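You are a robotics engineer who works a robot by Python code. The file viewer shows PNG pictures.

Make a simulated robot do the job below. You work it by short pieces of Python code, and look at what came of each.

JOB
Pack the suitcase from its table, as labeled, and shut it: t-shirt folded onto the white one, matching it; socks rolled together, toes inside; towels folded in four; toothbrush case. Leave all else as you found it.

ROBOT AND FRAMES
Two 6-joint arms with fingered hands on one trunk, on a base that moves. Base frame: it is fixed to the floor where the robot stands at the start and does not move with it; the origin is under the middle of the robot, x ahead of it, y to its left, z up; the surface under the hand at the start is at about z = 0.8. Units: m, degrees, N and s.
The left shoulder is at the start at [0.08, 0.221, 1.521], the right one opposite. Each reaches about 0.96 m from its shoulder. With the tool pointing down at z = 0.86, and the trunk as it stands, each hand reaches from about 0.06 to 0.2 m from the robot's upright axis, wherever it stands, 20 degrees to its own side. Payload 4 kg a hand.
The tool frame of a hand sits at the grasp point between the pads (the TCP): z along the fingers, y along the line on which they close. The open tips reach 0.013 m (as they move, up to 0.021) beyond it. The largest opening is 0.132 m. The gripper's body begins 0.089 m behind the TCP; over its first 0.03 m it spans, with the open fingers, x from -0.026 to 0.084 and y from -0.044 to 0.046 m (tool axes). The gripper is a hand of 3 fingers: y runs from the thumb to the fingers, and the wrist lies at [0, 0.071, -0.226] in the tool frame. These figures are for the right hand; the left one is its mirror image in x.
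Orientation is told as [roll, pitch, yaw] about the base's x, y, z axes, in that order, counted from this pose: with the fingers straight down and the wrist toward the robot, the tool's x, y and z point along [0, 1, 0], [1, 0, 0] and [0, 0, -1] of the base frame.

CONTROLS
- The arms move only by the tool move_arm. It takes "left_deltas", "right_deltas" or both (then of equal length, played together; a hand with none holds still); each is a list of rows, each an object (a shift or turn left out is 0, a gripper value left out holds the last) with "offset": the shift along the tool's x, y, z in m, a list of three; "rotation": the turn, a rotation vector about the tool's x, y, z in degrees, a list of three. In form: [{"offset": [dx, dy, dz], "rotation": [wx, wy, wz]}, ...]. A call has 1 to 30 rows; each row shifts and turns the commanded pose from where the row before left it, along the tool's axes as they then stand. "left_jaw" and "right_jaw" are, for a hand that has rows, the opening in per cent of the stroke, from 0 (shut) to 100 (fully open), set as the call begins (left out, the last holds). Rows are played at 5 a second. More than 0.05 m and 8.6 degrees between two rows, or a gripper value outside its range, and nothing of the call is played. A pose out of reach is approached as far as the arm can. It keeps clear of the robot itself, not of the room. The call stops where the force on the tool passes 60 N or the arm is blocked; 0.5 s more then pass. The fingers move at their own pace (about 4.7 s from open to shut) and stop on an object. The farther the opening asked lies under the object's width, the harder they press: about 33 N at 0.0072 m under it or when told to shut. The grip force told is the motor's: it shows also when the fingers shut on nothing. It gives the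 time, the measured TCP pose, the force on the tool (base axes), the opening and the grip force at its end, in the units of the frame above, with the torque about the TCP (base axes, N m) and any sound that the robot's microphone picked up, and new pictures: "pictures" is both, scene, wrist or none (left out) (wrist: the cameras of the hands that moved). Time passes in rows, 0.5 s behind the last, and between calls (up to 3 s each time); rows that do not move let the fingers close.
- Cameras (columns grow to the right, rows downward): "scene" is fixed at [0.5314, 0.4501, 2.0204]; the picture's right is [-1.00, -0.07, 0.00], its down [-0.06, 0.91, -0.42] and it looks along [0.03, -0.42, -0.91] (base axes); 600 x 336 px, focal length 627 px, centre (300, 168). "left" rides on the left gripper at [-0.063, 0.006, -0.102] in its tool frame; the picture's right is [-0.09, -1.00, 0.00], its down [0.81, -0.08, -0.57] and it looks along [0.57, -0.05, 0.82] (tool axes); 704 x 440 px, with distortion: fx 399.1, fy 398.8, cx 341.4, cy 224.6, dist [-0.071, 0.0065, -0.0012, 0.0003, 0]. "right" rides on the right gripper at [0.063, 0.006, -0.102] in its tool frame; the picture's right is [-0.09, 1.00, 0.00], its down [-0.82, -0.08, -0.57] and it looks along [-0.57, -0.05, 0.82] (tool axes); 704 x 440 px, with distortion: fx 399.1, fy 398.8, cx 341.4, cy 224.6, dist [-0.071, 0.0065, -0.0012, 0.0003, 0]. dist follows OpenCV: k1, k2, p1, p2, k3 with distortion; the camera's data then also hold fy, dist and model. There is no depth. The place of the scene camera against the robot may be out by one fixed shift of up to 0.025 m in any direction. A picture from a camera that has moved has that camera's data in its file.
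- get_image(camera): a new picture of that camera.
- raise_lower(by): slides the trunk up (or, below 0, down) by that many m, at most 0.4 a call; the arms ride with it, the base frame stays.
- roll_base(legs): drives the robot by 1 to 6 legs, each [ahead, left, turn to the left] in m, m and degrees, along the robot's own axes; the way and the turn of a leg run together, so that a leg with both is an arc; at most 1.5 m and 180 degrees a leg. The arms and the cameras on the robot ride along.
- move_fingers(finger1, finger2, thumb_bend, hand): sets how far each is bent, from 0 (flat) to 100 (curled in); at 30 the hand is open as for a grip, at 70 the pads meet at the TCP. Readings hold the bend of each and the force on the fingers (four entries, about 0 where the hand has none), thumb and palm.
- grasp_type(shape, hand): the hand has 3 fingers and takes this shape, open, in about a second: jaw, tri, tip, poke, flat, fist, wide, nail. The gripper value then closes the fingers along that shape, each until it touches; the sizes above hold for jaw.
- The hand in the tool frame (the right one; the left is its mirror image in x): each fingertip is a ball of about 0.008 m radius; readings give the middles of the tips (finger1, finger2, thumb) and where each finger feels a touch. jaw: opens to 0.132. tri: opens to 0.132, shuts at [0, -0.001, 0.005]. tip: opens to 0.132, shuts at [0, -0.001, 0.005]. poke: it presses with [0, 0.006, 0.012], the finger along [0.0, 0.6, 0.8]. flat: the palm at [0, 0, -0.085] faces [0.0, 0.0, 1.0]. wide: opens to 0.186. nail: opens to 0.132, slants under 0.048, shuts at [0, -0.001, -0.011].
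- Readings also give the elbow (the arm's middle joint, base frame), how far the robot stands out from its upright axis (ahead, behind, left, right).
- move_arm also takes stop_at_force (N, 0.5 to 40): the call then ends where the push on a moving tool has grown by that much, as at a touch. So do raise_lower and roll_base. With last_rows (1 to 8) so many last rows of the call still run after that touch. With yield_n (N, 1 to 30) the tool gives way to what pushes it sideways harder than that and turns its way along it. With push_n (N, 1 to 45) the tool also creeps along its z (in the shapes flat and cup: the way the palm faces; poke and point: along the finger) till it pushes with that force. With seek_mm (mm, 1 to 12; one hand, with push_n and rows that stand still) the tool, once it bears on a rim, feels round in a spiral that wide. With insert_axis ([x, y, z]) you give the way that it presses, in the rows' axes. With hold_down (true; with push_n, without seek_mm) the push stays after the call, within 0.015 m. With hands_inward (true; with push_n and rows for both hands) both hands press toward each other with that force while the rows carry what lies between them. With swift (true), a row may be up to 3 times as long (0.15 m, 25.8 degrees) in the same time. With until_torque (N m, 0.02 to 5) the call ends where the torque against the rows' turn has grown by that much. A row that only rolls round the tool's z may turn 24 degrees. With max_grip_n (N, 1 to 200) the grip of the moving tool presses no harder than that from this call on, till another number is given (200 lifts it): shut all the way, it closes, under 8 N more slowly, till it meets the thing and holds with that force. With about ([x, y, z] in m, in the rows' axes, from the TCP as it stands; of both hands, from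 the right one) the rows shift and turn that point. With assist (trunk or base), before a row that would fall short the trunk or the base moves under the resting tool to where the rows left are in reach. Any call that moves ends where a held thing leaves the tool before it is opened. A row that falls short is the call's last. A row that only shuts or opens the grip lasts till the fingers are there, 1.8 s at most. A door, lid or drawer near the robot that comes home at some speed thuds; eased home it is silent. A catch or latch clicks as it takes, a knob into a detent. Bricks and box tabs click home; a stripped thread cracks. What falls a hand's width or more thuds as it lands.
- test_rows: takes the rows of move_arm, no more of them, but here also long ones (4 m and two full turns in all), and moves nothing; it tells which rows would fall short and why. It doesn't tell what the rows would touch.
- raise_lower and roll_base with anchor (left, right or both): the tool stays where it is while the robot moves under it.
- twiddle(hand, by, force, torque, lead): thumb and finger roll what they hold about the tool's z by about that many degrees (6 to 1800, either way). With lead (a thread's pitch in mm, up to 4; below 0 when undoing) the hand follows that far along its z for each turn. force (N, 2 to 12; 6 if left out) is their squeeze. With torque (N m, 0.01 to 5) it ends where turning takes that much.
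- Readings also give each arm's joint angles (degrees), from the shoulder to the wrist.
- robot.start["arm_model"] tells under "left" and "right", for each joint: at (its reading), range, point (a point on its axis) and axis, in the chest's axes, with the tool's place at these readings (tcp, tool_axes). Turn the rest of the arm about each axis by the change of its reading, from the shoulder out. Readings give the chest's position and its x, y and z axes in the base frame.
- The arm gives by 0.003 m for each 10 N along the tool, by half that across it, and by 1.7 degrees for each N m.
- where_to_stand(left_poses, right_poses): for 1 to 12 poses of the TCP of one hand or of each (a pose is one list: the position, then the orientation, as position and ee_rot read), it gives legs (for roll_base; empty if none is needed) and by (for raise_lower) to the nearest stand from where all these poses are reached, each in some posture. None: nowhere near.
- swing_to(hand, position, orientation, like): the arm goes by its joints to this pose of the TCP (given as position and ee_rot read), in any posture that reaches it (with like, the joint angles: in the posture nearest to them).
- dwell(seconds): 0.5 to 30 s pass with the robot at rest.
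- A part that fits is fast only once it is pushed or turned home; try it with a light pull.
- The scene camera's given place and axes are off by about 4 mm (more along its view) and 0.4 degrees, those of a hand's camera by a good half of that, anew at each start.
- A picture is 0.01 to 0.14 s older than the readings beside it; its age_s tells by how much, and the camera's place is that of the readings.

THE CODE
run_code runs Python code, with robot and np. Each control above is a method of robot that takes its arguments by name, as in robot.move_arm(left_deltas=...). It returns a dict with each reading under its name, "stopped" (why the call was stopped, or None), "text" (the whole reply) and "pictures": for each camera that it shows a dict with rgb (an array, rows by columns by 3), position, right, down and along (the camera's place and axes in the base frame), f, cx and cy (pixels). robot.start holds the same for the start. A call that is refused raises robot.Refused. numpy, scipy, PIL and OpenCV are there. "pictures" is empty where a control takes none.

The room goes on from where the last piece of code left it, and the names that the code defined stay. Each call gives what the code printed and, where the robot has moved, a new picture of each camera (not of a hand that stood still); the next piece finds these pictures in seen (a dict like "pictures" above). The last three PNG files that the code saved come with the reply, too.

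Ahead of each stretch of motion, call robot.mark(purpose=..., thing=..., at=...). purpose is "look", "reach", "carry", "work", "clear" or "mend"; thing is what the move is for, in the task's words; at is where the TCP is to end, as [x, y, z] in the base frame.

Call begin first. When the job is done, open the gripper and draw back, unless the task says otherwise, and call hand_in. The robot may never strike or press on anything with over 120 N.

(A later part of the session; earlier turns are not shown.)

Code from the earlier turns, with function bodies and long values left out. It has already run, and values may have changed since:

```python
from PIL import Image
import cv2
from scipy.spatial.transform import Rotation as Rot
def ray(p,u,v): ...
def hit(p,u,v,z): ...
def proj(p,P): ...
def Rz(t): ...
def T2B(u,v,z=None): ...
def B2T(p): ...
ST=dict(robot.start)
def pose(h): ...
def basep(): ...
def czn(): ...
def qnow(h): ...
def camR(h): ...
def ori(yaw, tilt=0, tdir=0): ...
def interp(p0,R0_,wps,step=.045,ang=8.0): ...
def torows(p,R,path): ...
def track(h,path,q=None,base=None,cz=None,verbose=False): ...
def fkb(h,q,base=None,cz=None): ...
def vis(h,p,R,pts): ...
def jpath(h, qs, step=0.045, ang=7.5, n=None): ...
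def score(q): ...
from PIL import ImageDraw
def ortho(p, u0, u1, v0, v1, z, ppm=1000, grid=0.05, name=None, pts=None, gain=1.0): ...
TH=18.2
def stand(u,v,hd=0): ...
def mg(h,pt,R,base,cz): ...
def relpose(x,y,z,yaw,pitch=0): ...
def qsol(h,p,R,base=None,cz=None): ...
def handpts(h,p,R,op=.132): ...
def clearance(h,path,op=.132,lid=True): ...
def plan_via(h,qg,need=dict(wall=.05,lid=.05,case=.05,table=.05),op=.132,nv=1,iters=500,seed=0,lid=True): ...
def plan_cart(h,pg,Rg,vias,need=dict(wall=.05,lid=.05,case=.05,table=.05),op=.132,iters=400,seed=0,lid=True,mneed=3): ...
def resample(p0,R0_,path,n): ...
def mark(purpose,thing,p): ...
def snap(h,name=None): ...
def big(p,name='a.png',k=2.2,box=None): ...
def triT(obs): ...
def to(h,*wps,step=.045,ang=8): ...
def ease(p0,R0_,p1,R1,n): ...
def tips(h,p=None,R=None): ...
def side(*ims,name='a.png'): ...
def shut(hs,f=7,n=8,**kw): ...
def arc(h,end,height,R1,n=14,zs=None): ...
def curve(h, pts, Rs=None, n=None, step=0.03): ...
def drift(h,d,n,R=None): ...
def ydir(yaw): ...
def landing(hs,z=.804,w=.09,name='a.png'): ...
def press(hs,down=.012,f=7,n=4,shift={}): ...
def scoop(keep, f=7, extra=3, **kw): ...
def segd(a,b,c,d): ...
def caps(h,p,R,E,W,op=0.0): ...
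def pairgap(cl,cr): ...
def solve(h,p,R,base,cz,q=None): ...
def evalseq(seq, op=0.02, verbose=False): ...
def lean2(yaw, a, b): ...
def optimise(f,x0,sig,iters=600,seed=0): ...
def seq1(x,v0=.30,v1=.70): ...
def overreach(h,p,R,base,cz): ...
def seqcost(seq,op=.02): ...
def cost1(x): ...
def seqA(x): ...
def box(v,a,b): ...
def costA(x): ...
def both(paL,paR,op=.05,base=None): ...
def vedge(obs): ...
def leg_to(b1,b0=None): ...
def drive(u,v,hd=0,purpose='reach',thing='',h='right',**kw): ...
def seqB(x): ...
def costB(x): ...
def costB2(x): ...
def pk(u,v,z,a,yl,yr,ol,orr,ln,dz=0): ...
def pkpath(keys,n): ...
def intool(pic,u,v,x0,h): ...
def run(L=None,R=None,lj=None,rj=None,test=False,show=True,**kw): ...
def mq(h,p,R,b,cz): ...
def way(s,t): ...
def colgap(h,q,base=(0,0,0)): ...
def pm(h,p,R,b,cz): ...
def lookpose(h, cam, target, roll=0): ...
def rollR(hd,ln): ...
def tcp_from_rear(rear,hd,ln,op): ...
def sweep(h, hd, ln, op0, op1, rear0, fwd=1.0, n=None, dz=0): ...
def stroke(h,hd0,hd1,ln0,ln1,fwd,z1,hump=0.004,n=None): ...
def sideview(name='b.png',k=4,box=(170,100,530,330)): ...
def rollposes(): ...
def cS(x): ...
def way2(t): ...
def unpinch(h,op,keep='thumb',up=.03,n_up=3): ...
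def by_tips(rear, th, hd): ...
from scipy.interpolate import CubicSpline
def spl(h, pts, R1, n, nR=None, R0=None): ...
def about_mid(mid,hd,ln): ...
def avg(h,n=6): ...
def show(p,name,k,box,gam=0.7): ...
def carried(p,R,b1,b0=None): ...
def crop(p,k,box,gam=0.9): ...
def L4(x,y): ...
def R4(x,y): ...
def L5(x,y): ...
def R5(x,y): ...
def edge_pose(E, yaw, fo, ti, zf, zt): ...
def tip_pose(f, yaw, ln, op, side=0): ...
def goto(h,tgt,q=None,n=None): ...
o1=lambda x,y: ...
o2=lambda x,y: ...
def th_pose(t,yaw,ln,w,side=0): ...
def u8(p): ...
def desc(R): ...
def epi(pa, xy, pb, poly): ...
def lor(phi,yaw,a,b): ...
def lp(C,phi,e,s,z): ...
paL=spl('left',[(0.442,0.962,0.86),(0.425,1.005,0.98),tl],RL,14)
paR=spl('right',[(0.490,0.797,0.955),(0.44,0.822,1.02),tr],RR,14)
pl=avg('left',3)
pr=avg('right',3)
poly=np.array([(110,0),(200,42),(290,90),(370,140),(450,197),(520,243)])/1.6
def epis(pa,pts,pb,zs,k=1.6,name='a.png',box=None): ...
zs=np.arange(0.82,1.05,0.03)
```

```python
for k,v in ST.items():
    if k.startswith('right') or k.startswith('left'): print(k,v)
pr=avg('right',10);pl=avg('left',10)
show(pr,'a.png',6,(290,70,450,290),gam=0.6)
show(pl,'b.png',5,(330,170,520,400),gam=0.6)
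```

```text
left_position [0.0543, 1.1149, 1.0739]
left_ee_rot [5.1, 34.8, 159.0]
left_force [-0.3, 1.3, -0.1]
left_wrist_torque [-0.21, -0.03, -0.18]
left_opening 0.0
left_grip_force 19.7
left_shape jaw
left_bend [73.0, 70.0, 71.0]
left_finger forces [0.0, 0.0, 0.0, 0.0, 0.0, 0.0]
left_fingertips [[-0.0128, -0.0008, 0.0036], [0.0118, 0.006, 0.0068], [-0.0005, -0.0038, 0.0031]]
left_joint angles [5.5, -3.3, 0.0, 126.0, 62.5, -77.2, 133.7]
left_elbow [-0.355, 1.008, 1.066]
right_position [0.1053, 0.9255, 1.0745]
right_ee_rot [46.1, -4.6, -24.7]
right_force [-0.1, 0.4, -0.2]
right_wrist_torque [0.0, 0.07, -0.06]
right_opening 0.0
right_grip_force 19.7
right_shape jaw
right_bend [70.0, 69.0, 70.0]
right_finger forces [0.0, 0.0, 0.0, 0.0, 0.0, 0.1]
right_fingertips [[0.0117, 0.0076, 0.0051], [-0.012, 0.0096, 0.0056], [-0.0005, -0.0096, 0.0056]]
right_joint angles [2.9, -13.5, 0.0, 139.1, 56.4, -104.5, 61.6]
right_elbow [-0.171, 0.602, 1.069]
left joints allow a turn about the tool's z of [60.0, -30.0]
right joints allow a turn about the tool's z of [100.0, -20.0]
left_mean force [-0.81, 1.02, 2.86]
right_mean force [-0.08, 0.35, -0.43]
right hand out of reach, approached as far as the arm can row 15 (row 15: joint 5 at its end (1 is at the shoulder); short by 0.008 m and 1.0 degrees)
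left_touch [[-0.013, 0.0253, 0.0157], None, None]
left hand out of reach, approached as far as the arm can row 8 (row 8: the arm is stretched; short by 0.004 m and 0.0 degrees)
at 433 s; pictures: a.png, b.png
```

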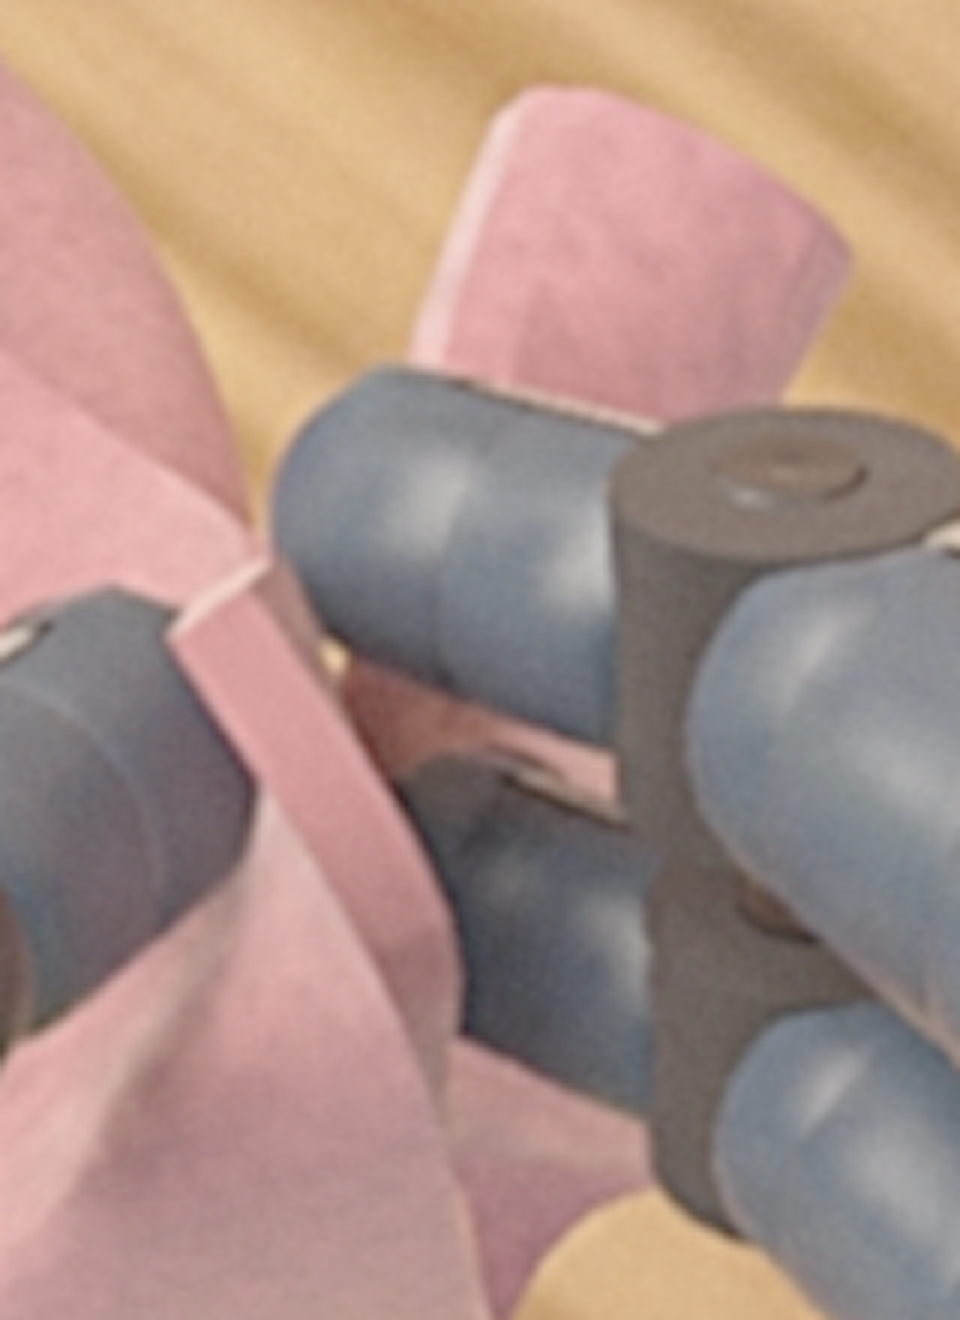

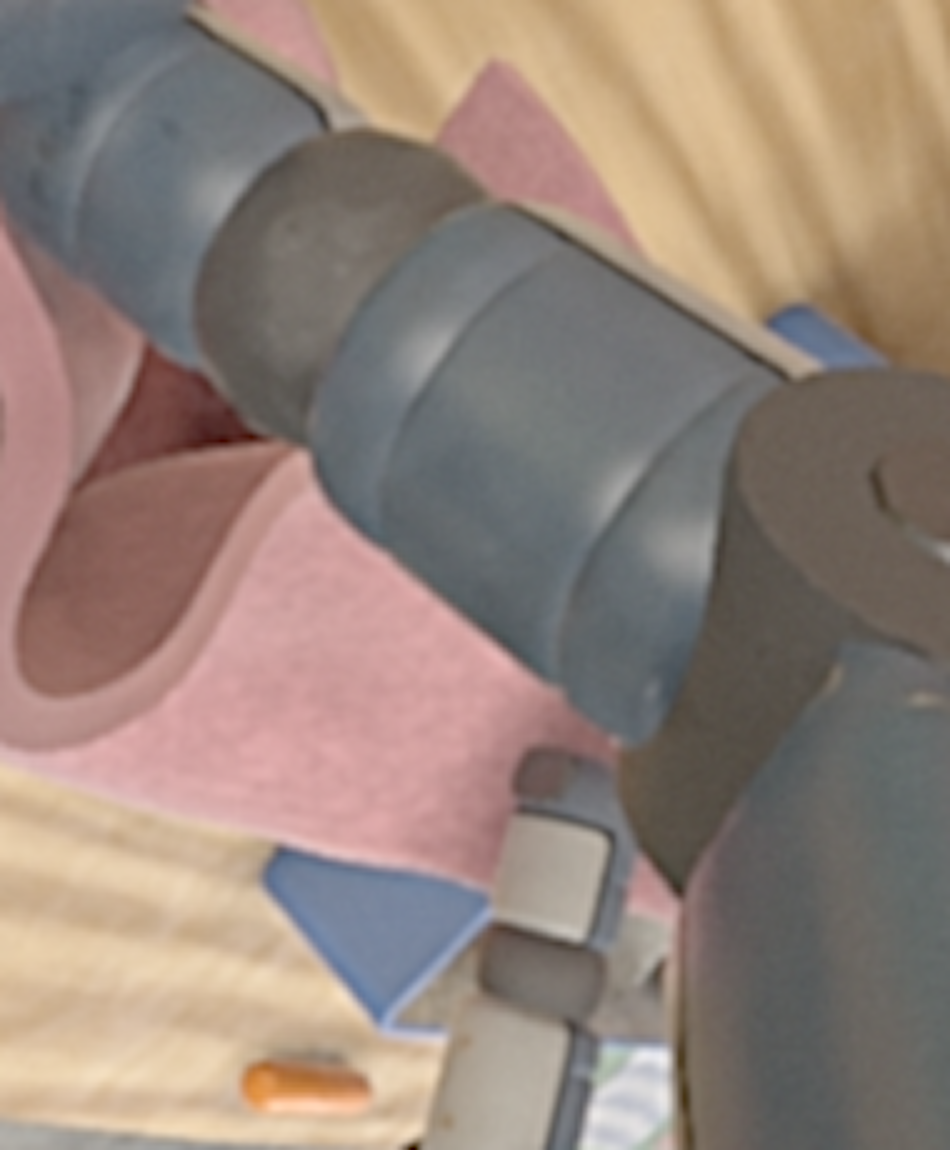

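```python
b1=stand(-0.09,0.55,0);b0=basep()
def back(p,R): return carried(p,R,b0,b1)
gl=back(T2B(0.47,0.47,1.165),lean2(135,32,-22))
gr=back(T2B(0.30,0.27,1.06),lean2(-100,30,25))
print(B2T(gl[0]),B2T(gr[0]))
for h,g in(('left',gl),('right',gr)): print(h,pm(h,*g,b0,czn()),solve(h,*g,b0,czn(),qnow(h))[0].round(0))
p,R=pose('right');pL,RL0=pose('left')
paR=[(p+Rz(TH)@np.array([0,-0.002*i,0.001*i]),R) for i in range(1,5)]
paR+=spl('right',[(0.375,0.76,1.09),B2T(gr[0])],gr[1],12)
paL=[(pL+[0,0,0.003*i],RL0) for i in range(1,5)]+spl('left',[(0.43,1.0,1.14),B2T(gl[0])],gl[1],12)
paL[4]=(paL[4][0]+[0,0,0.008],paL[4][1]);paR[4]=(paR[4][0]+Rz(TH)@np.array([0,-0.005,0.002]),paR[4][1])
print(track('left',paL),track('right',paR),both(paL,paR,0.04))
print([B2T(x[0]).round(3).tolist() for x in paR])
```

```text
[0.5062 0.8937 1.165 ] [0.3938 0.6565 1.06  ]
left 9.132400810184635 [-29.  11. 125.  15. -58. 163.]
right -2.1687678196977487 [  47.  -10.  129.   85. -117.   90.]
{'margin': np.float64(9.1), 'jump': np.float64(4.9), 'umax': np.float64(0.586), 'q': array([-29.,  11., 125.,  15., -58., 163.])} {'margin': np.float64(-2.2), 'jump': np.float64(4.2), 'umax': np.float64(0.474), 'q': array([  47.,  -10.,  129.,   85., -117.,   90.])} [0.144, 0.146, 0.148, 0.15, 0.158, 0.164, 0.175, 0.185, 0.194, 0.2, 0.205, 0.209, 0.212, 0.215, 0.218, 0.221]
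[[0.389, 0.844, 1.076], [0.389, 0.842, 1.076], [0.389, 0.84, 1.078], [0.389, 0.838, 1.078], [0.385, 0.826, 1.081], [0.382, 0.816, 1.083], [0.379, 0.801, 1.087], [0.377, 0.786, 1.089], [0.375, 0.771, 1.09], [0.375, 0.755, 1.09], [0.376, 0.739, 1.087], [0.378, 0.723, 1.084], [0.382, 0.706, 1.079], [0.385, 0.69, 1.073], [0.389, 0.673, 1.067], [0.394, 0.656, 1.06]]
at 433 s; pictures: none, as the robot has not moved
```

```python
pts=[(0.47,0.47,0.83),(0.47,0.47,0.95),(0.24,0.425,0.8),(0.49,0.425,0.8),(0.24,0.675,0.8),(0.49,0.675,0.8)]
o_,Cm=camR('right')
def campic(h,p,R):
    o,Cm=camR(h);d=dict(pr if h=='right' else pl);M=R@Cm
    d['position']=p+R@o;d['right']=M[:,0];d['down']=M[:,1];d['along']=M[:,2];return d
for P in[(0.30,0.30,1.04),(0.32,0.34,1.06),(0.27,0.33,1.02)]:
  for yaw,a,bb in[(-120,45,5),(-120,45,20),(-100,50,15),(-135,45,10),(-90,50,20),(-75,45,25)]:
    g=(T2B(*P),lean2(yaw,a,bb));c=campic('right',*g)
    print(P,yaw,a,bb,int(pm('right',*g,b1,czn())),proj(c,[T2B(*q) for q in pts]).astype(int).tolist())
```

```text
(0.3, 0.3, 1.04) -120 45 5 -22 [[243, 154], [140, 126], [380, 345], [286, 122], [205, 411], [149, 226]]
(0.3, 0.3, 1.04) -120 45 20 -18 [[309, 115], [206, 94], [435, 312], [351, 80], [275, 354], [227, 182]]
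(0.3, 0.3, 1.04) -100 50 15 -20 [[266, 129], [178, 68], [330, 355], [317, 113], [142, 361], [152, 166]]
(0.3, 0.3, 1.04) -135 45 10 -22 [[294, 156], [192, 156], [464, 317], [327, 114], [314, 401], [230, 240]]
(0.3, 0.3, 1.04) -90 50 20 -12 [[276, 115], [199, 40], [305, 349], [329, 107], [117, 326], [156, 133]]
(0.3, 0.3, 1.04) -75 45 25 -5 [[285, 76], [223, -17], [265, 315], [340, 80], [81, 252], [157, 64]]
(0.32, 0.34, 1.06) -120 45 5 -13 [[290, 154], [200, 125], [433, 346], [331, 121], [245, 413], [183, 227]]
(0.32, 0.34, 1.06) -120 45 20 -18 [[354, 115], [259, 92], [490, 318], [398, 79], [309, 360], [258, 183]]
(0.32, 0.34, 1.06) -100 50 15 -17 [[310, 144], [234, 86], [380, 374], [360, 127], [179, 376], [184, 178]]
(0.32, 0.34, 1.06) -135 45 10 -18 [[337, 145], [241, 141], [520, 309], [371, 102], [350, 399], [260, 234]]
(0.32, 0.34, 1.06) -90 50 20 -13 [[317, 137], [252, 67], [351, 374], [369, 128], [151, 347], [187, 150]]
(0.32, 0.34, 1.06) -75 45 25 0 [[322, 108], [273, 25], [304, 348], [375, 111], [112, 280], [186, 89]]
(0.27, 0.33, 1.02) -120 45 5 -22 [[241, 109], [131, 64], [386, 306], [286, 76], [201, 386], [143, 195]]
(0.27, 0.33, 1.02) -120 45 20 -22 [[305, 70], [193, 34], [441, 276], [351, 33], [270, 332], [221, 153]]
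(0.27, 0.33, 1.02) -100 50 15 -22 [[279, 86], [190, 6], [349, 320], [332, 70], [147, 335], [157, 134]]
(0.27, 0.33, 1.02) -135 45 10 -22 [[281, 114], [168, 102], [460, 277], [316, 70], [304, 378], [218, 213]]
(0.27, 0.33, 1.02) -90 50 20 -22 [[296, 74], [220, -20], [329, 317], [351, 67], [125, 300], [167, 102]]
(0.27, 0.33, 1.02) -75 45 25 -18 [[315, 39], [260, -75], [295, 290], [371, 45], [94, 229], [175, 34]]
at 433 s; pictures: none, as the robot has not moved
```

```python
def fmask(h):
    m=np.ones((440,704),np.uint8)
    poly=np.array([(20,440),(50,250),(160,200),(270,160),(290,115),(400,110),(520,150),(600,190),(690,440),(470,440),(440,330),(380,260),(300,260),(200,340),(190,440)])
    if h=='left': poly[:,0]=684-poly[:,0]
    cv2.fillPoly(m,[poly.astype(np.int32)],0);return m
FM={h:fmask(h) for h in('left','right')}
def vis(h,g,pts):
    q=proj(campic(h,*g),[T2B(*x) for x in pts]);return [bool(15<x<690 and 12<y<428 and FM[h][int(y),int(x)]) for x,y in q]
pts=[(0.47,0.47,0.83),(0.47,0.47,0.95),(0.47,0.42,0.92),(0.24,0.425,0.8),(0.49,0.425,0.8),(0.24,0.675,0.8),(0.49,0.675,0.8),(0.36,0.55,0.8)]
rng=np.random.default_rng(0);res=[]
for i in range(5000):
    P=np.array([rng.uniform(.25,.45),rng.uniform(.22,.36),rng.uniform(1.0,1.12)]);yaw=rng.uniform(-140,-60);a=rng.uniform(-5,45);bb=rng.uniform(-10,40)
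    g=(T2B(*P),lean2(yaw,a,bb));m=pm('right',*g,b1,czn())
    if m<8: continue
    v=vis('right',g,pts);res.append((sum(v),round(m),P.round(2),round(yaw),round(a),round(bb),np.array(v).astype(int)))
res.sort(key=lambda x:(-x[0],-x[1]))
for x in res[:15]: print(x)
```

```text
(7, 22, array([0.41, 0.3 , 1.01]), -114, 22, 12, array([1, 1, 1, 1, 1, 1, 1, 0]))
(7, 21, array([0.41, 0.3 , 1.02]), -116, 20, 15, array([1, 1, 1, 1, 1, 1, 1, 0]))
(7, 20, array([0.4 , 0.34, 1.01]), -114, 25, 5, array([1, 1, 1, 1, 1, 1, 1, 0]))
(7, 19, array([0.4 , 0.31, 1.  ]), -109, 25, 20, array([1, 1, 1, 1, 1, 1, 1, 0]))
(7, 18, array([0.42, 0.34, 1.01]), -117, 9, 1, array([1, 1, 1, 1, 1, 1, 1, 0]))
(7, 18, array([0.4 , 0.29, 1.05]), -115, 23, 14, array([1, 1, 1, 1, 1, 1, 1, 0]))
(7, 16, array([0.41, 0.27, 1.02]), -111, 26, 19, array([1, 1, 1, 1, 1, 1, 1, 0]))
(7, 16, array([0.37, 0.3 , 1.05]), -105, 33, 17, array([1, 1, 1, 1, 1, 1, 1, 0]))
(7, 15, array([0.43, 0.34, 1.02]), -113, 8, 8, array([1, 1, 1, 1, 1, 1, 1, 0]))
(7, 14, array([0.42, 0.34, 1.03]), -124, 3, -6, array([1, 1, 1, 1, 1, 1, 1, 0]))
(7, 14, array([0.42, 0.3 , 1.01]), -109, 19, 29, array([1, 1, 1, 1, 1, 1, 1, 0]))
(7, 13, array([0.4 , 0.24, 1.04]), -118, 20, 17, array([1, 1, 1, 1, 1, 1, 1, 0]))
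(7, 13, array([0.4 , 0.28, 1.04]), -123, 10, 4, array([1, 1, 1, 1, 1, 1, 1, 0]))
(7, 13, array([0.37, 0.26, 1.06]), -123, 18, 12, array([1, 1, 1, 1, 1, 1, 1, 0]))
(7, 13, array([0.37, 0.26, 1.04]), -113, 32, 23, array([1, 1, 1, 1, 1, 1, 1, 0]))
at 433 s; pictures: none, as the robot has not moved
```

```python
gl=back(T2B(0.48,0.50,1.165),lean2(135,30,-18))
gr=back(T2B(0.37,0.28,1.04),lean2(-108,27,17))
p,R=pose('right');pL,RL0=pose('left')
paR=[(p+Rz(TH)@np.array([0,-0.002*i,0.001*i]),R) for i in range(1,5)]
paR+=spl('right',[(0.40,0.76,1.085),B2T(gr[0])],gr[1],12)
paL=[(pL+[0,0,0.003*i],RL0) for i in range(1,5)]+spl('left',[(0.43,1.01,1.14),B2T(gl[0])],gl[1],12)
paL[4]=(paL[4][0]+[0,0,0.008],paL[4][1])
tl_,tr_=track('left',paL),track('right',paR);print(tl_,tr_,min(both(paL,paR,0.04)))
assert tl_['margin']>3 and tr_['margin']>3
mark('mend','pink towel',paR[-1][0])
r=run(L=paL,R=paR,rj=27)
print(ST['left_fingertips'])
pl=avg('left',3); pr=avg('right',3)
big(u8(pl),'l.png',1.6); big(u8(pr),'r.png',1.6)
```

```text
{'margin': np.float64(11.5), 'jump': np.float64(4.6), 'umax': np.float64(0.588), 'q': array([-25.,  12., 125.,  16., -65., 160.])} {'margin': np.float64(5.8), 'jump': np.float64(3.6), 'umax': np.float64(0.539), 'q': array([  33.,   -5.,  125.,   71., -103.,   96.])} 0.144
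t 437.6 stopped None base [-0.3106, 0.7674, 33.2] cz 1.442
  left T [0.5079 0.9244 1.1652] rpy [-9.6, 34.1, 165.2] F [-0.7, 1.5, -0.3] open 0.0 grip 19.6 q [-25.5, 12.3, 0.0, 125.3, 15.7, -64.3, 160.8]
  right T [0.4594 0.6839 1.0397] rpy [21.6, 24.2, -70.2] F [-0.6, 0.4, -0.1] open 0.036 grip 0.1 q [33.8, -5.0, 0.0, 125.0, 71.3, -103.4, 95.8]
[[-0.0128, -0.0008, 0.0036], [0.0118, 0.006, 0.0068], [-0.0005, -0.0038, 0.0031]]
at 439 s; pictures: scene, right, left, l.png, r.png
```

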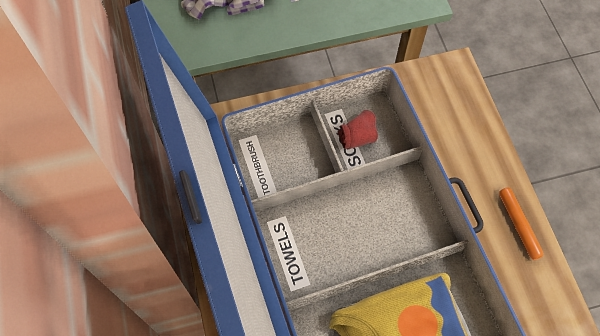

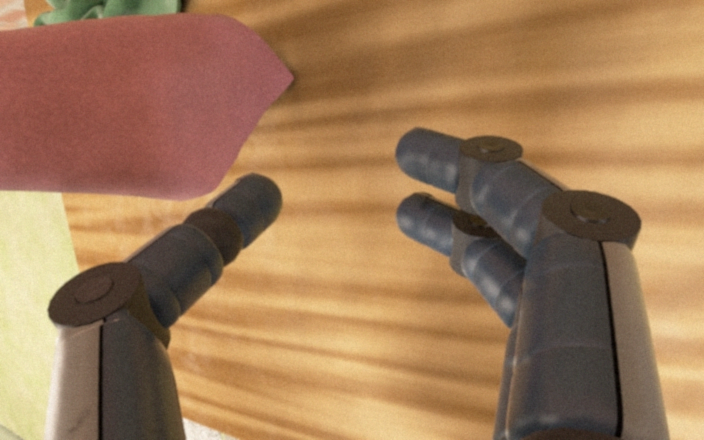

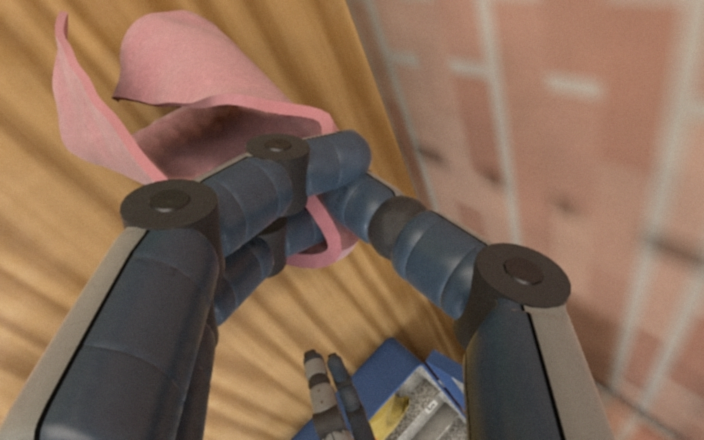

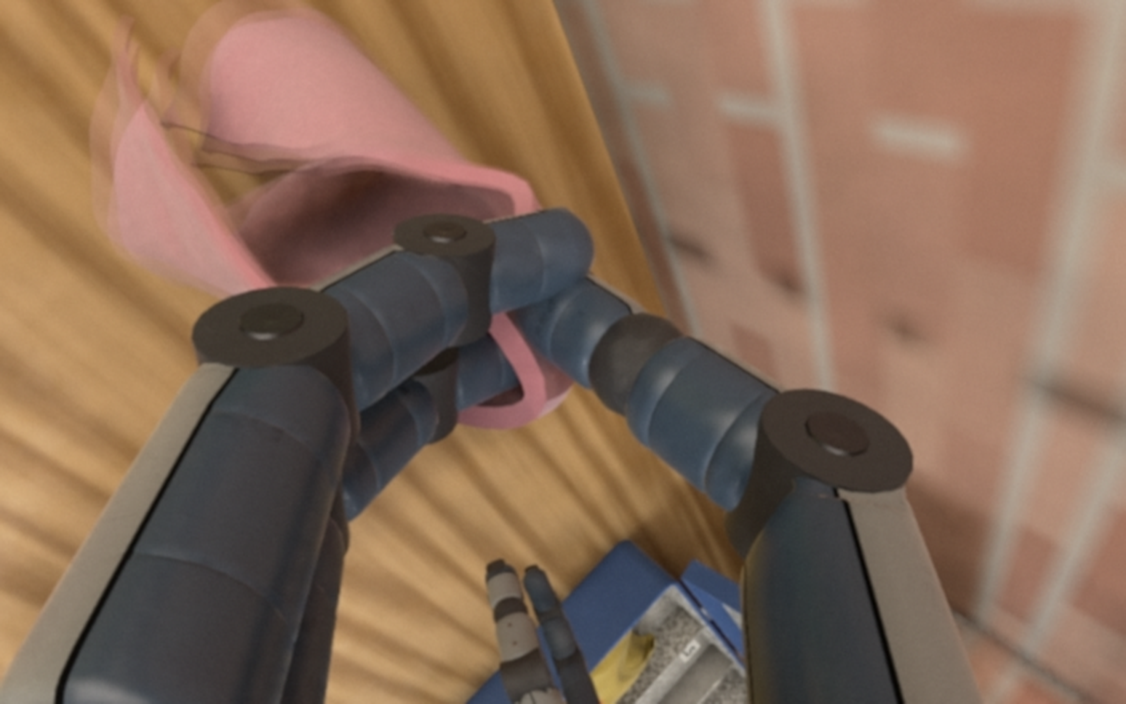

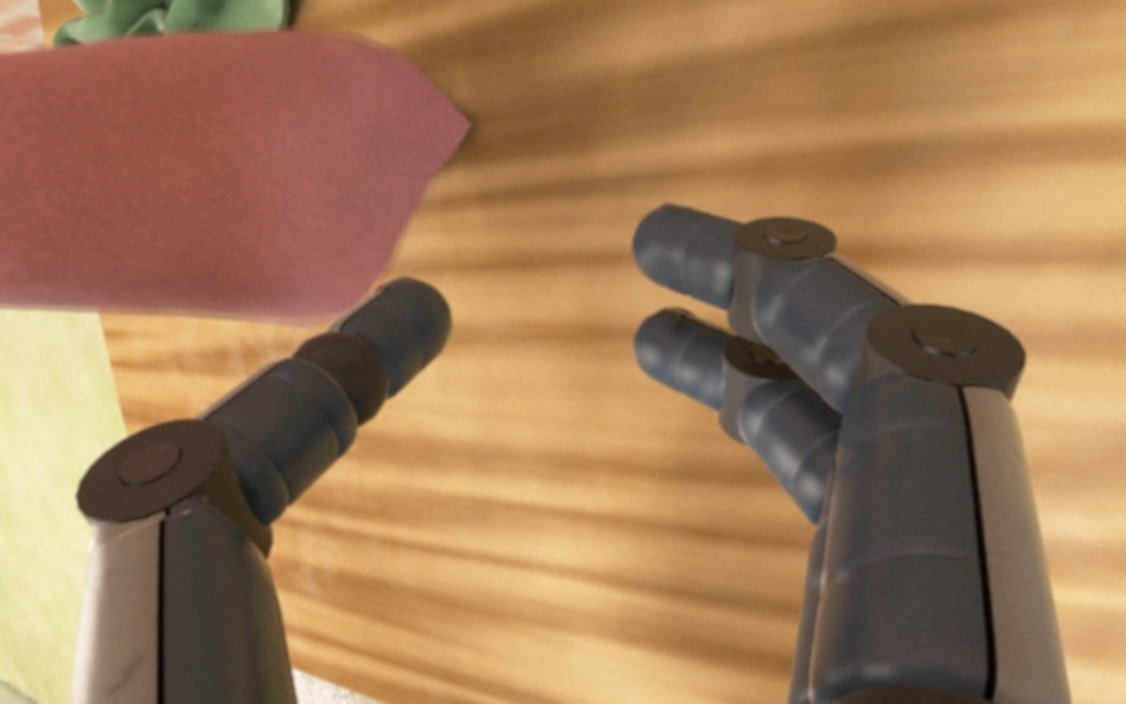

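```python
pl=avg('left',4); pr=avg('right',4)
big(u8(pl),'l.png',1.6); big(u8(pr),'r.png',1.6)
print(B2T(hit(pr,294,78,0.803)),B2T(pose('left')[0]))
```

```text
[0.5288 0.8464 0.803 ] [0.5079 0.9244 1.1652]
at 444 s; pictures: l.png, r.png
```

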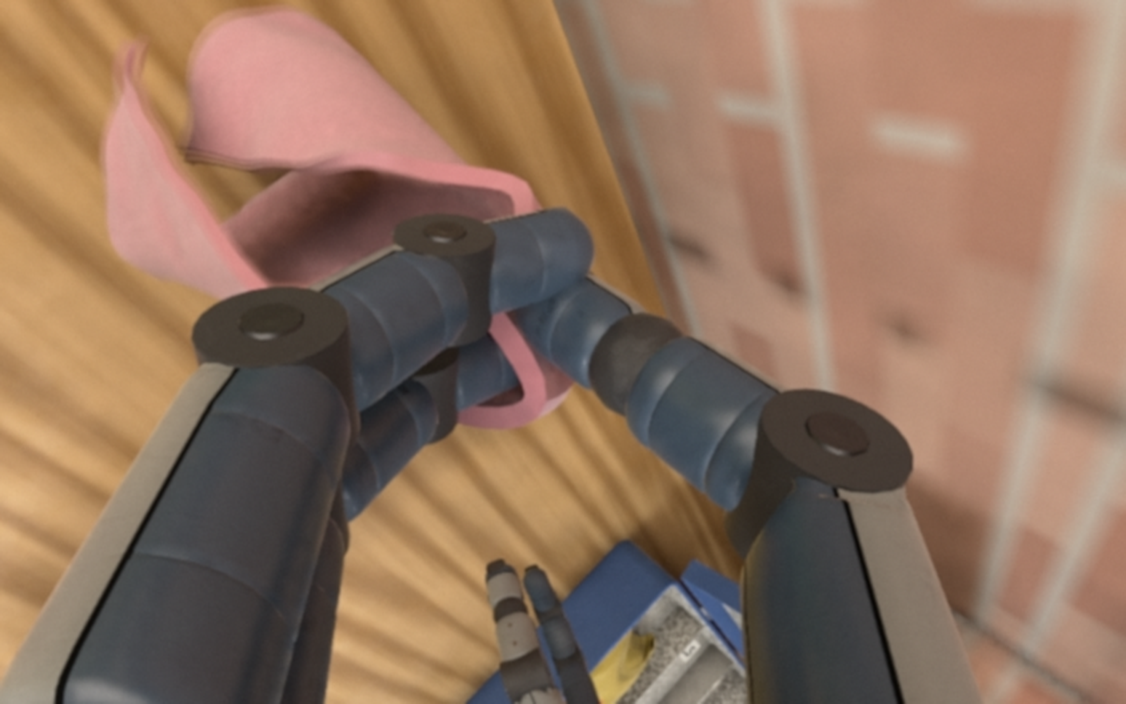

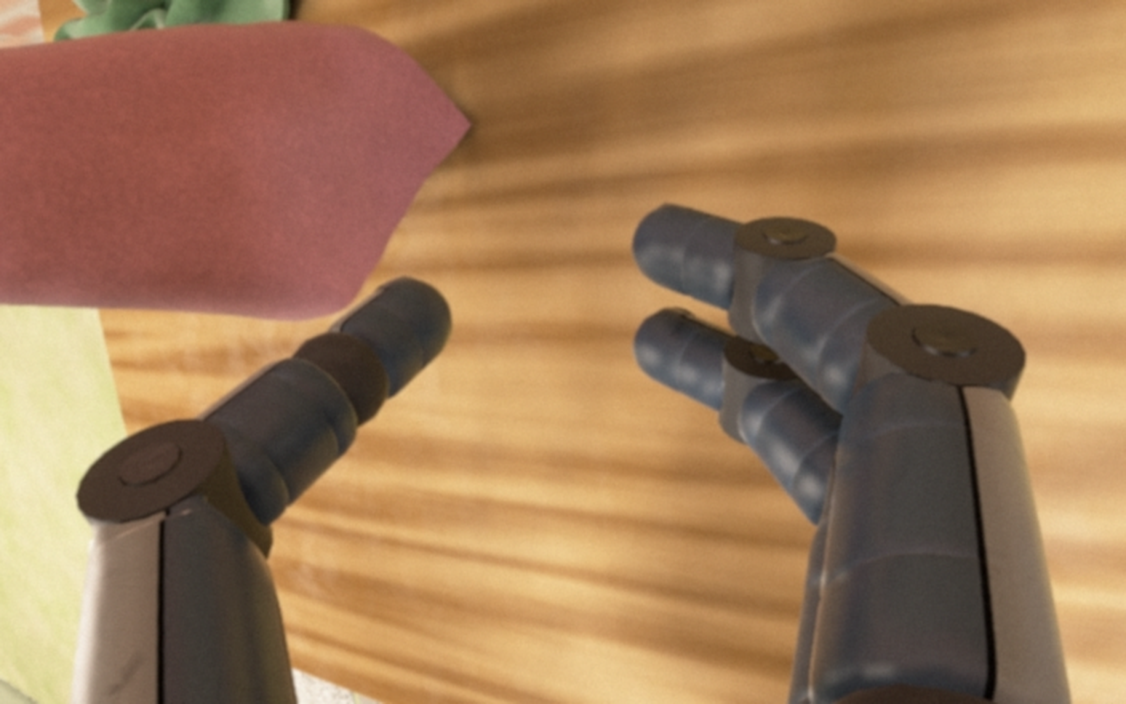

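```python
G=pose('left')[0]
def alongray(p,xy,G,L):
    zs=np.arange(0.8,G[2],0.0005);X=np.array([hit(p,*xy,z) for z in zs]);return B2T(X[np.argmin(abs(np.linalg.norm(X-G,axis=1)-L))]).round(3)
for nm,xy in[('P1',(135,45)),('P1side',(108,150)),('P1s2',(120,250)),('P4',(187,157)),('P4side',(200,45)),('P4s2',(290,10))]:
    print(nm,[alongray(pl,(xy[0]/1.6,xy[1]/1.6),G,L).tolist() for L in(0.25,0.275,0.30)])
print(B2T(pl['position']),B2T(pr['position']))
for xy in[(340,315),(350,25),(0,300),(0,48)]:
    o=B2T(pr['position']);d=B2T(ray(pr,xy[0]/1.6,xy[1]/1.6));t=(0.93-o[1])/d[1];print(xy,(o+d*t).round(3))
```

```text
P1 [[0.492, 0.981, 0.922], [0.493, 0.98, 0.896], [0.494, 0.979, 0.87]]
P1side [[0.455, 0.955, 0.922], [0.454, 0.951, 0.897], [0.452, 0.948, 0.871]]
P1s2 [[0.43, 0.92, 0.927], [0.427, 0.914, 0.902], [0.423, 0.908, 0.878]]
P4 [[0.479, 0.933, 0.917], [0.479, 0.928, 0.891], [0.48, 0.923, 0.866]]
P4side [[0.514, 0.968, 0.919], [0.517, 0.966, 0.893], [0.52, 0.964, 0.868]]
P4s2 [[0.556, 0.961, 0.922], [0.562, 0.959, 0.898], [0.568, 0.956, 0.873]]
[0.476  0.9992 1.2541] [0.4821 0.631  1.1454]
(340, 315) [0.419 0.93  0.845]
(350, 25) [0.6   0.93  0.804]
(0, 300) [0.46  0.93  1.029]
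(0, 48) [0.556 0.93  1.009]
at 444 s; pictures: none, as the robot has not moved
```

```python
b=basep();cz=czn()
for P in[(0.24,0.77),(0.27,0.76),(0.29,0.74),(0.30,0.78)]:
    s=''
    for yaw,a,bb in[(100,20,0),(70,25,0),(70,15,-10),(50,25,0)]:
        s+=' %d'%pm('left',T2B(*P,0.825),lean2(yaw,a,bb),b,cz)
    s+=' | right'
    for yaw in(-110,-130,-150): s+=' %d'%pm('right',T2B(*P,0.815),rollR(yaw+180,6),b,cz)
    print(P,s)
for P in[(0.30,1.05),(0.36,1.05)]:
    print(P,[int(pm('left',T2B(*P,0.815),rollR(yaw+180,6),b,cz)) for yaw in(100,120,140)])
```

```text
(0.24, 0.77)  34 34 32 32 | right 18 21 22
(0.27, 0.76)  33 32 31 31 | right 12 19 1
(0.29, 0.74)  31 30 31 30 | right 4 11 1
(0.3, 0.78)  32 31 31 31 | right 16 20 0
(0.3, 1.05) [21, 20, 17]
(0.36, 1.05) [23, 33, 28]
at 444 s; pictures: none, as the robot has not moved
```

```python
R1=lean2(85,18,-5)
pa=spl('left',[(0.44,0.885,1.11),(0.34,0.805,0.98),(0.245,0.725,0.835)],R1,16)
# turn late, so the cone keeps its side
R0_=pose('left')[1];rv=Rot.from_matrix(R0_.T@R1).as_rotvec()
pa=[(p,R0_@Rot.from_rotvec(rv*((i+1)/16)**2).as_matrix()) for i,(p,_) in enumerate(pa)]
print(track('left',pa),both(pa,[pose('right')]*16,0.04),[int(pm('left',*x,b,cz)) for x in pa])
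```

```text
{'margin': np.float64(10.7), 'jump': np.float64(5.1), 'umax': np.float64(0.572), 'q': array([-63.,  -8., 101.,  25., -53., 118.])} [0.182, 0.166, 0.149, 0.133, 0.116, 0.099, 0.085, 0.077, 0.081, 0.096, 0.116, 0.118, 0.104, 0.093, 0.084, 0.078] [10, 10, 11, 11, 12, 14, 16, 18, 21, 24, 26, 30, 33, 33, 33, 32]
at 444 s; pictures: none, as the robot has not moved
```

```python
mark('mend','pink towel',pa[-1][0])
r=run(L=pa)
pl=avg('left',3); pr=avg('right',3)
big(u8(pl),'l.png',1.6); big(u8(pr),'r.png',1.6)
ortho(u8(pr),0.15,0.70,0.60,1.15,0.805,ppm=1600,name='a.png')
```

```text
t 447.9 stopped None base [-0.3106, 0.7674, 33.2] cz 1.442
  left T [0.2441 0.7283 0.834 ] rpy [-18.2, 3.0, 102.6] F [0.5, 1.7, -0.1] open 0.0 grip 20.1 q [-63.1, -8.1, 0.0, 101.0, 25.0, -53.0, 118.4]
at 448 s; pictures: scene, left, l.png, r.png, a.png
```

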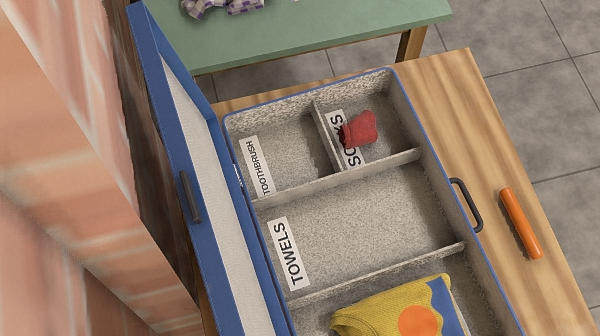

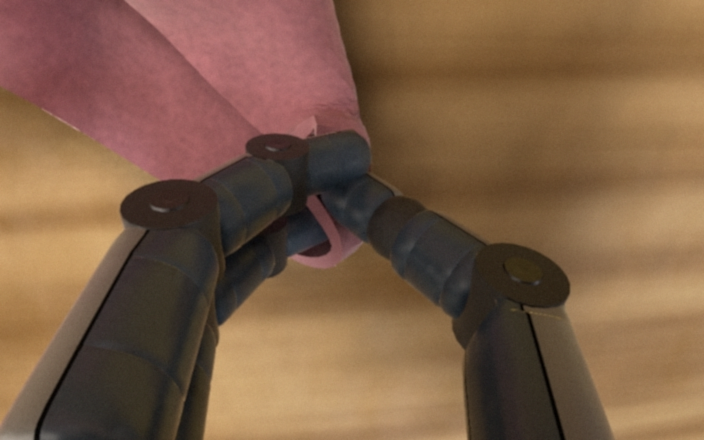

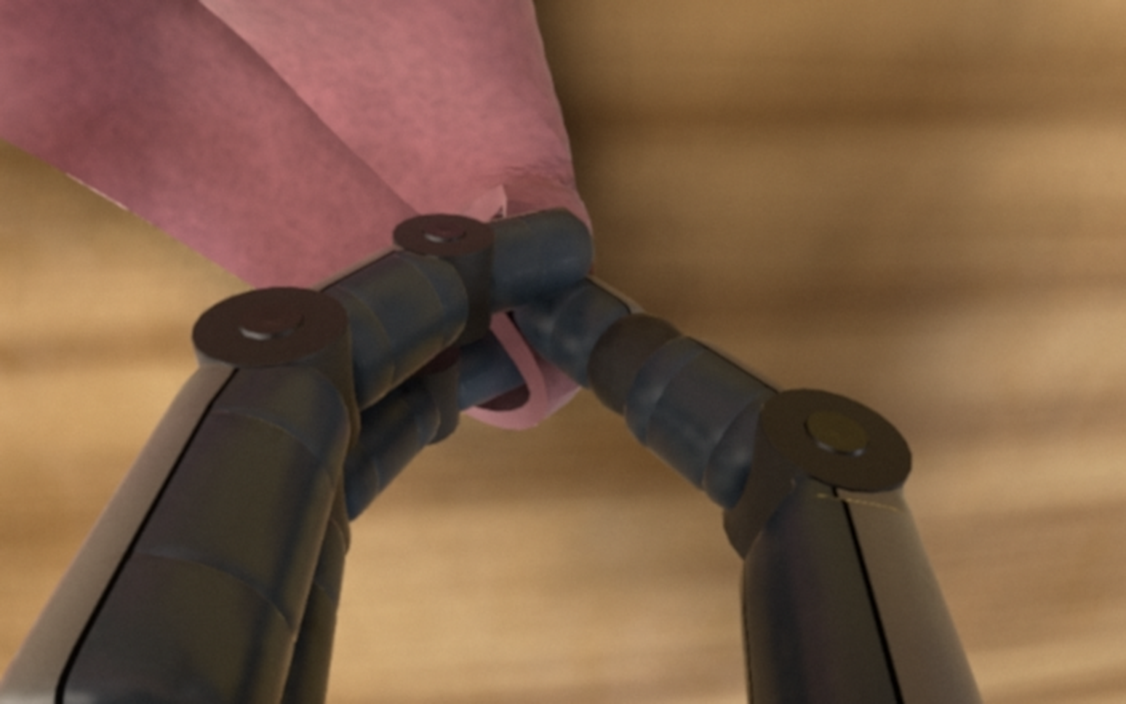

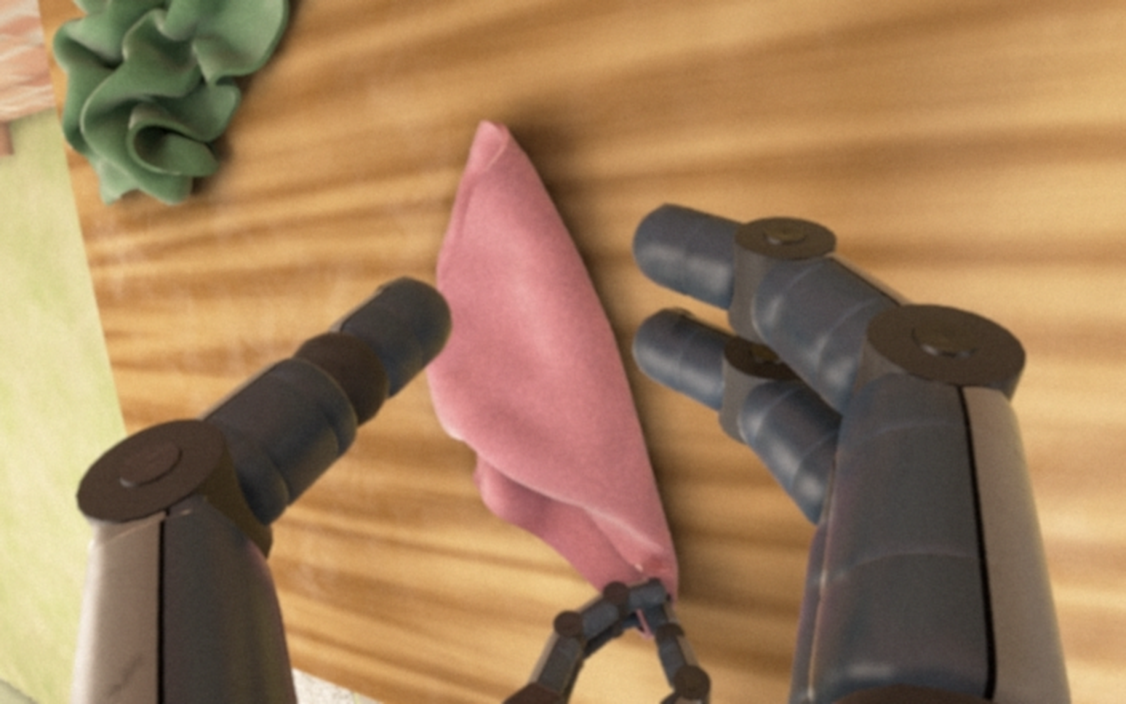

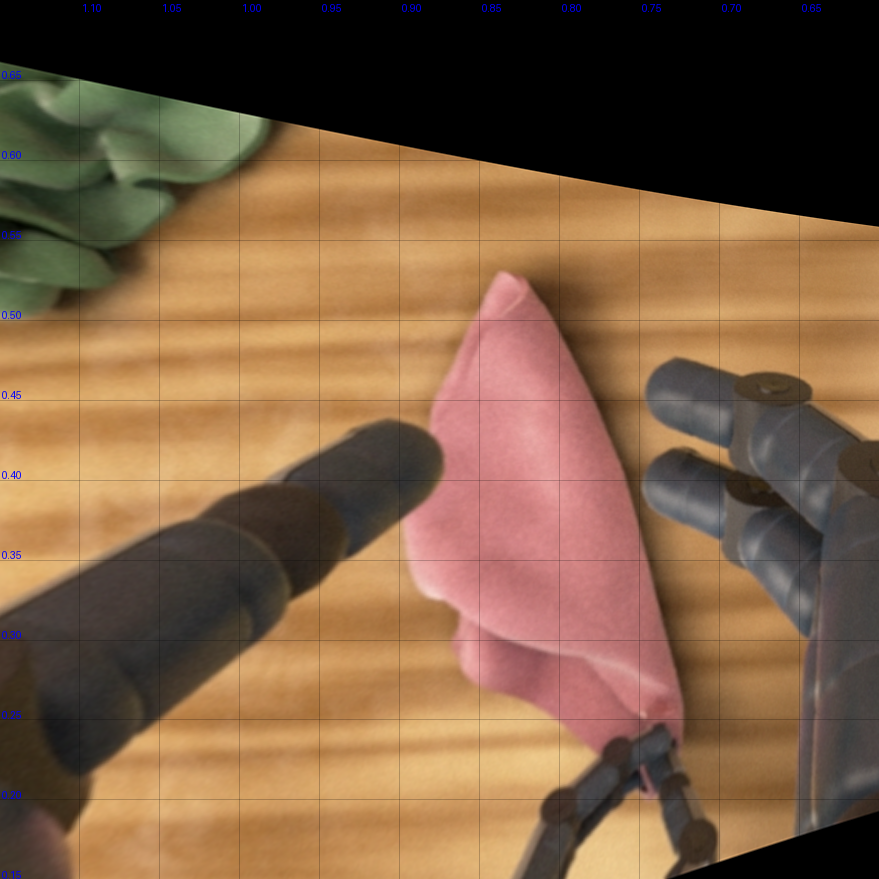

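```python
pr=avg('right',10);pl=avg('left',6)
show(pr,'a.png',4,(240,60,450,410),gam=0.9)
```

```text
at 448 s; pictures: a.png
```

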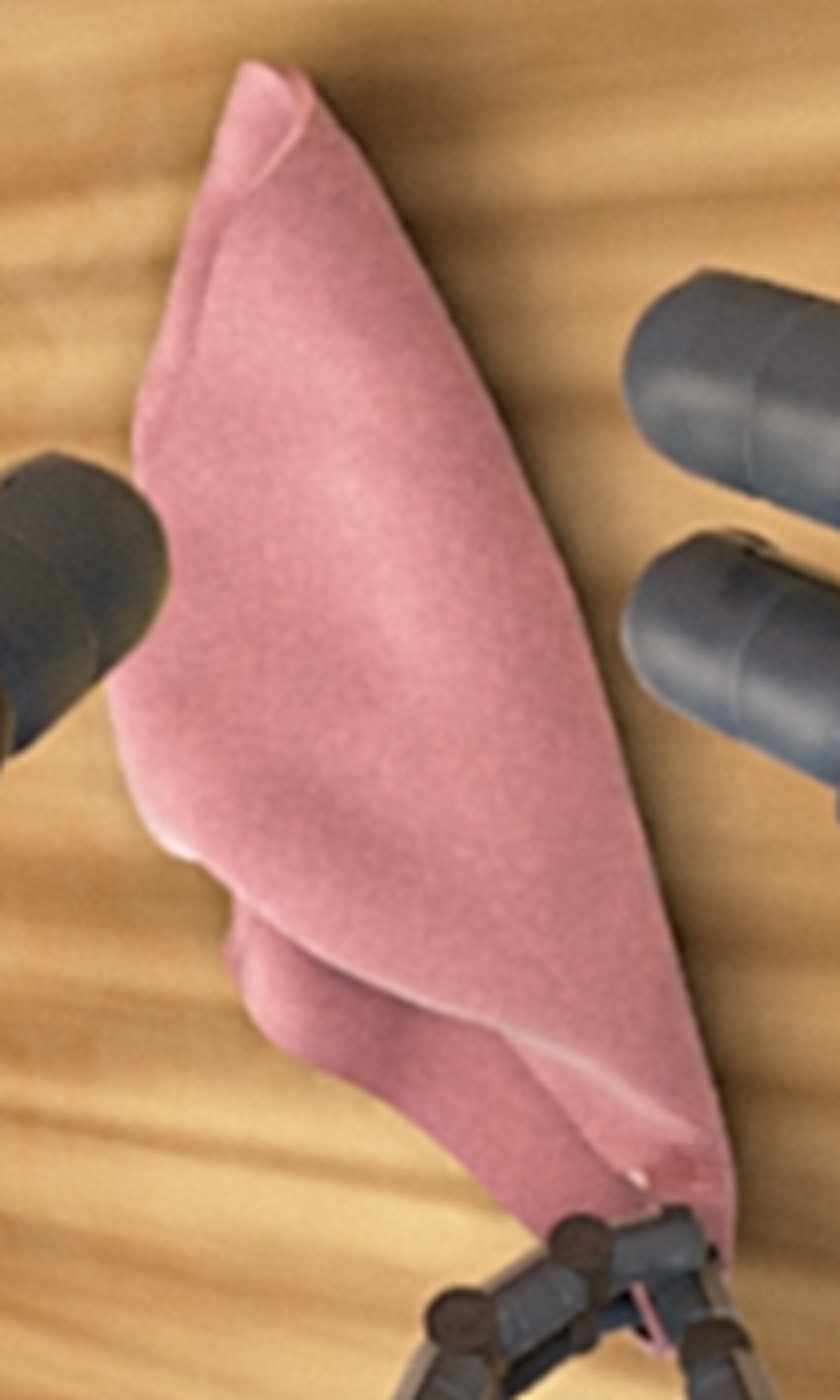

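```python
show(pl,'b.png',3,(0,0,400,200),gam=0.8)
polyR=np.array([(640,1180),(580,1120),(500,1035),(420,1005),(330,960),(255,905),(200,862),(170,852)])/4+np.array([240,60])
for xy in[(200,3),(240,40),(290,95),(340,140),(400,195)]:
    print(xy,epi(pl,(xy[0]/1.6,xy[1]/1.6),pr,polyR))
polyR2=np.array([(540,1240),(450,1150),(380,1095),(300,1060),(250,1010),(225,950)])/4+np.array([240,60])
for xy in[(3,140),(70,178),(130,212),(200,255)]:
    print('low',xy,epi(pl,(xy[0]/1.6,xy[1]/1.6),pr,polyR2))
for q in polyR: print([B2T(hit(pr,*q,z)).round(3).tolist() for z in(0.82,0.835,0.85)])
```

```text
(200, 3) (array([0.3017, 0.7866, 0.826 ]), np.float64(0.0))
(240, 40) (array([0.2966, 0.7827, 0.8195]), np.float64(0.1))
(290, 95) (array([0.2874, 0.7765, 0.8125]), np.float64(0.0))
(340, 140) (array([0.2785, 0.7673, 0.8125]), np.float64(0.0))
(400, 195) (array([0.2673, 0.7561, 0.812 ]), np.float64(0.1))
low (3, 140) (array([0.2803, 0.8266, 0.8255]), np.float64(0.0))
low (70, 178) (array([0.2729, 0.8197, 0.8185]), np.float64(0.1))
low (130, 212) (array([0.2656, 0.8116, 0.8135]), np.float64(0.1))
low (200, 255) (array([0.2561, 0.7992, 0.812 ]), np.float64(0.0))
[[0.263, 0.742, 0.82], [0.273, 0.737, 0.835], [0.283, 0.732, 0.85]]
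[[0.276, 0.757, 0.82], [0.286, 0.751, 0.835], [0.295, 0.745, 0.85]]
[[0.296, 0.777, 0.82], [0.304, 0.77, 0.835], [0.313, 0.764, 0.85]]
[[0.3, 0.799, 0.82], [0.309, 0.791, 0.835], [0.317, 0.783, 0.85]]
[[0.309, 0.824, 0.82], [0.317, 0.815, 0.835], [0.325, 0.806, 0.85]]
[[0.321, 0.845, 0.82], [0.329, 0.835, 0.835], [0.336, 0.825, 0.85]]
[[0.331, 0.861, 0.82], [0.338, 0.85, 0.835], [0.345, 0.84, 0.85]]
[[0.333, 0.87, 0.82], [0.34, 0.859, 0.835], [0.347, 0.848, 0.85]]
at 448 s; pictures: b.png
```

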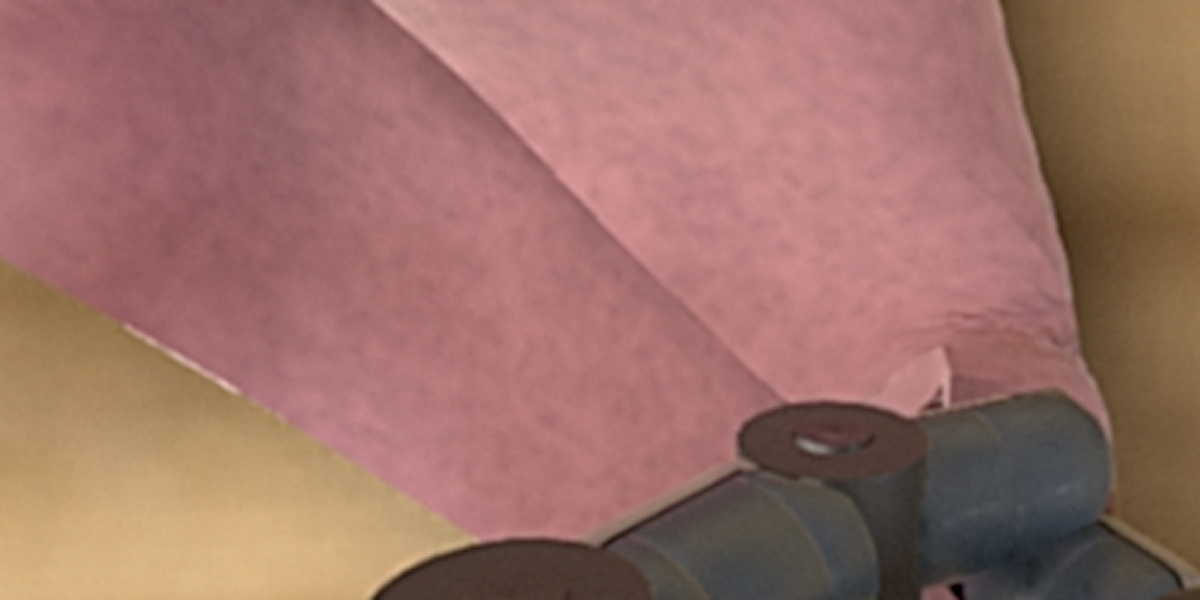

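```python
p,R=pose('left');q=B2T(p)
E=np.array([0.284,0.836]);yaw=145
f=np.array([*(E+ydir(yaw)*0.022),0.8105]);t=np.array([*(E-ydir(yaw)*0.020),0.838])
g=by_tips(f,t,yaw+180);print(np.linalg.norm(f-t),B2T(g[0]))
pa=[(p+R@np.array([0,-0.0022*i,0])+[0,0,-0.002*i],R) for i in range(1,5)]
q4=B2T(pa[-1][0]);hv=B2T(g[0])+np.array([-0.035,0.02,0.06])
ST_=dict(ST)
Q=np.array([q4,q4+[-0.018,-0.002,0.022],q4+[-0.02,0.04,0.062],hv]);s=np.r_[0,np.cumsum(np.linalg.norm(np.diff(Q,axis=0),axis=1)**.5)];cs=CubicSpline(s/s[-1],Q,bc_type='natural')
rv=Rot.from_matrix(R.T@g[1]).as_rotvec()
pa+=[(T2B(*cs(i/11)),R@Rot.from_rotvec(rv*max(0,(i-2)/9)).as_matrix()) for i in range(1,12)]
print(track('left',pa),both(pa,[pose('right')]*len(pa),0.04),[int(pm('left',*x,b,cz)) for x in pa],pm('left',*g,b,cz))
```

```text
0.05020209158989295 [0.2809 0.8381 0.8284]
{'margin': np.float64(-4.8), 'jump': np.float64(351.5), 'umax': np.float64(0.326), 'q': array([ -51.,  -33.,  118.,   -5.,  -12., -175.])} [0.079, 0.078, 0.078, 0.077, 0.067, 0.059, 0.057, 0.061, 0.07, 0.084, 0.102, 0.123, 0.145, 0.168, 0.191] [32, 32, 32, 32, 32, 32, 34, 35, 28, 21, 15, 9, 2, -4, -2] -6.047688641272174
at 448 s; pictures: none, as the robot has not moved
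```

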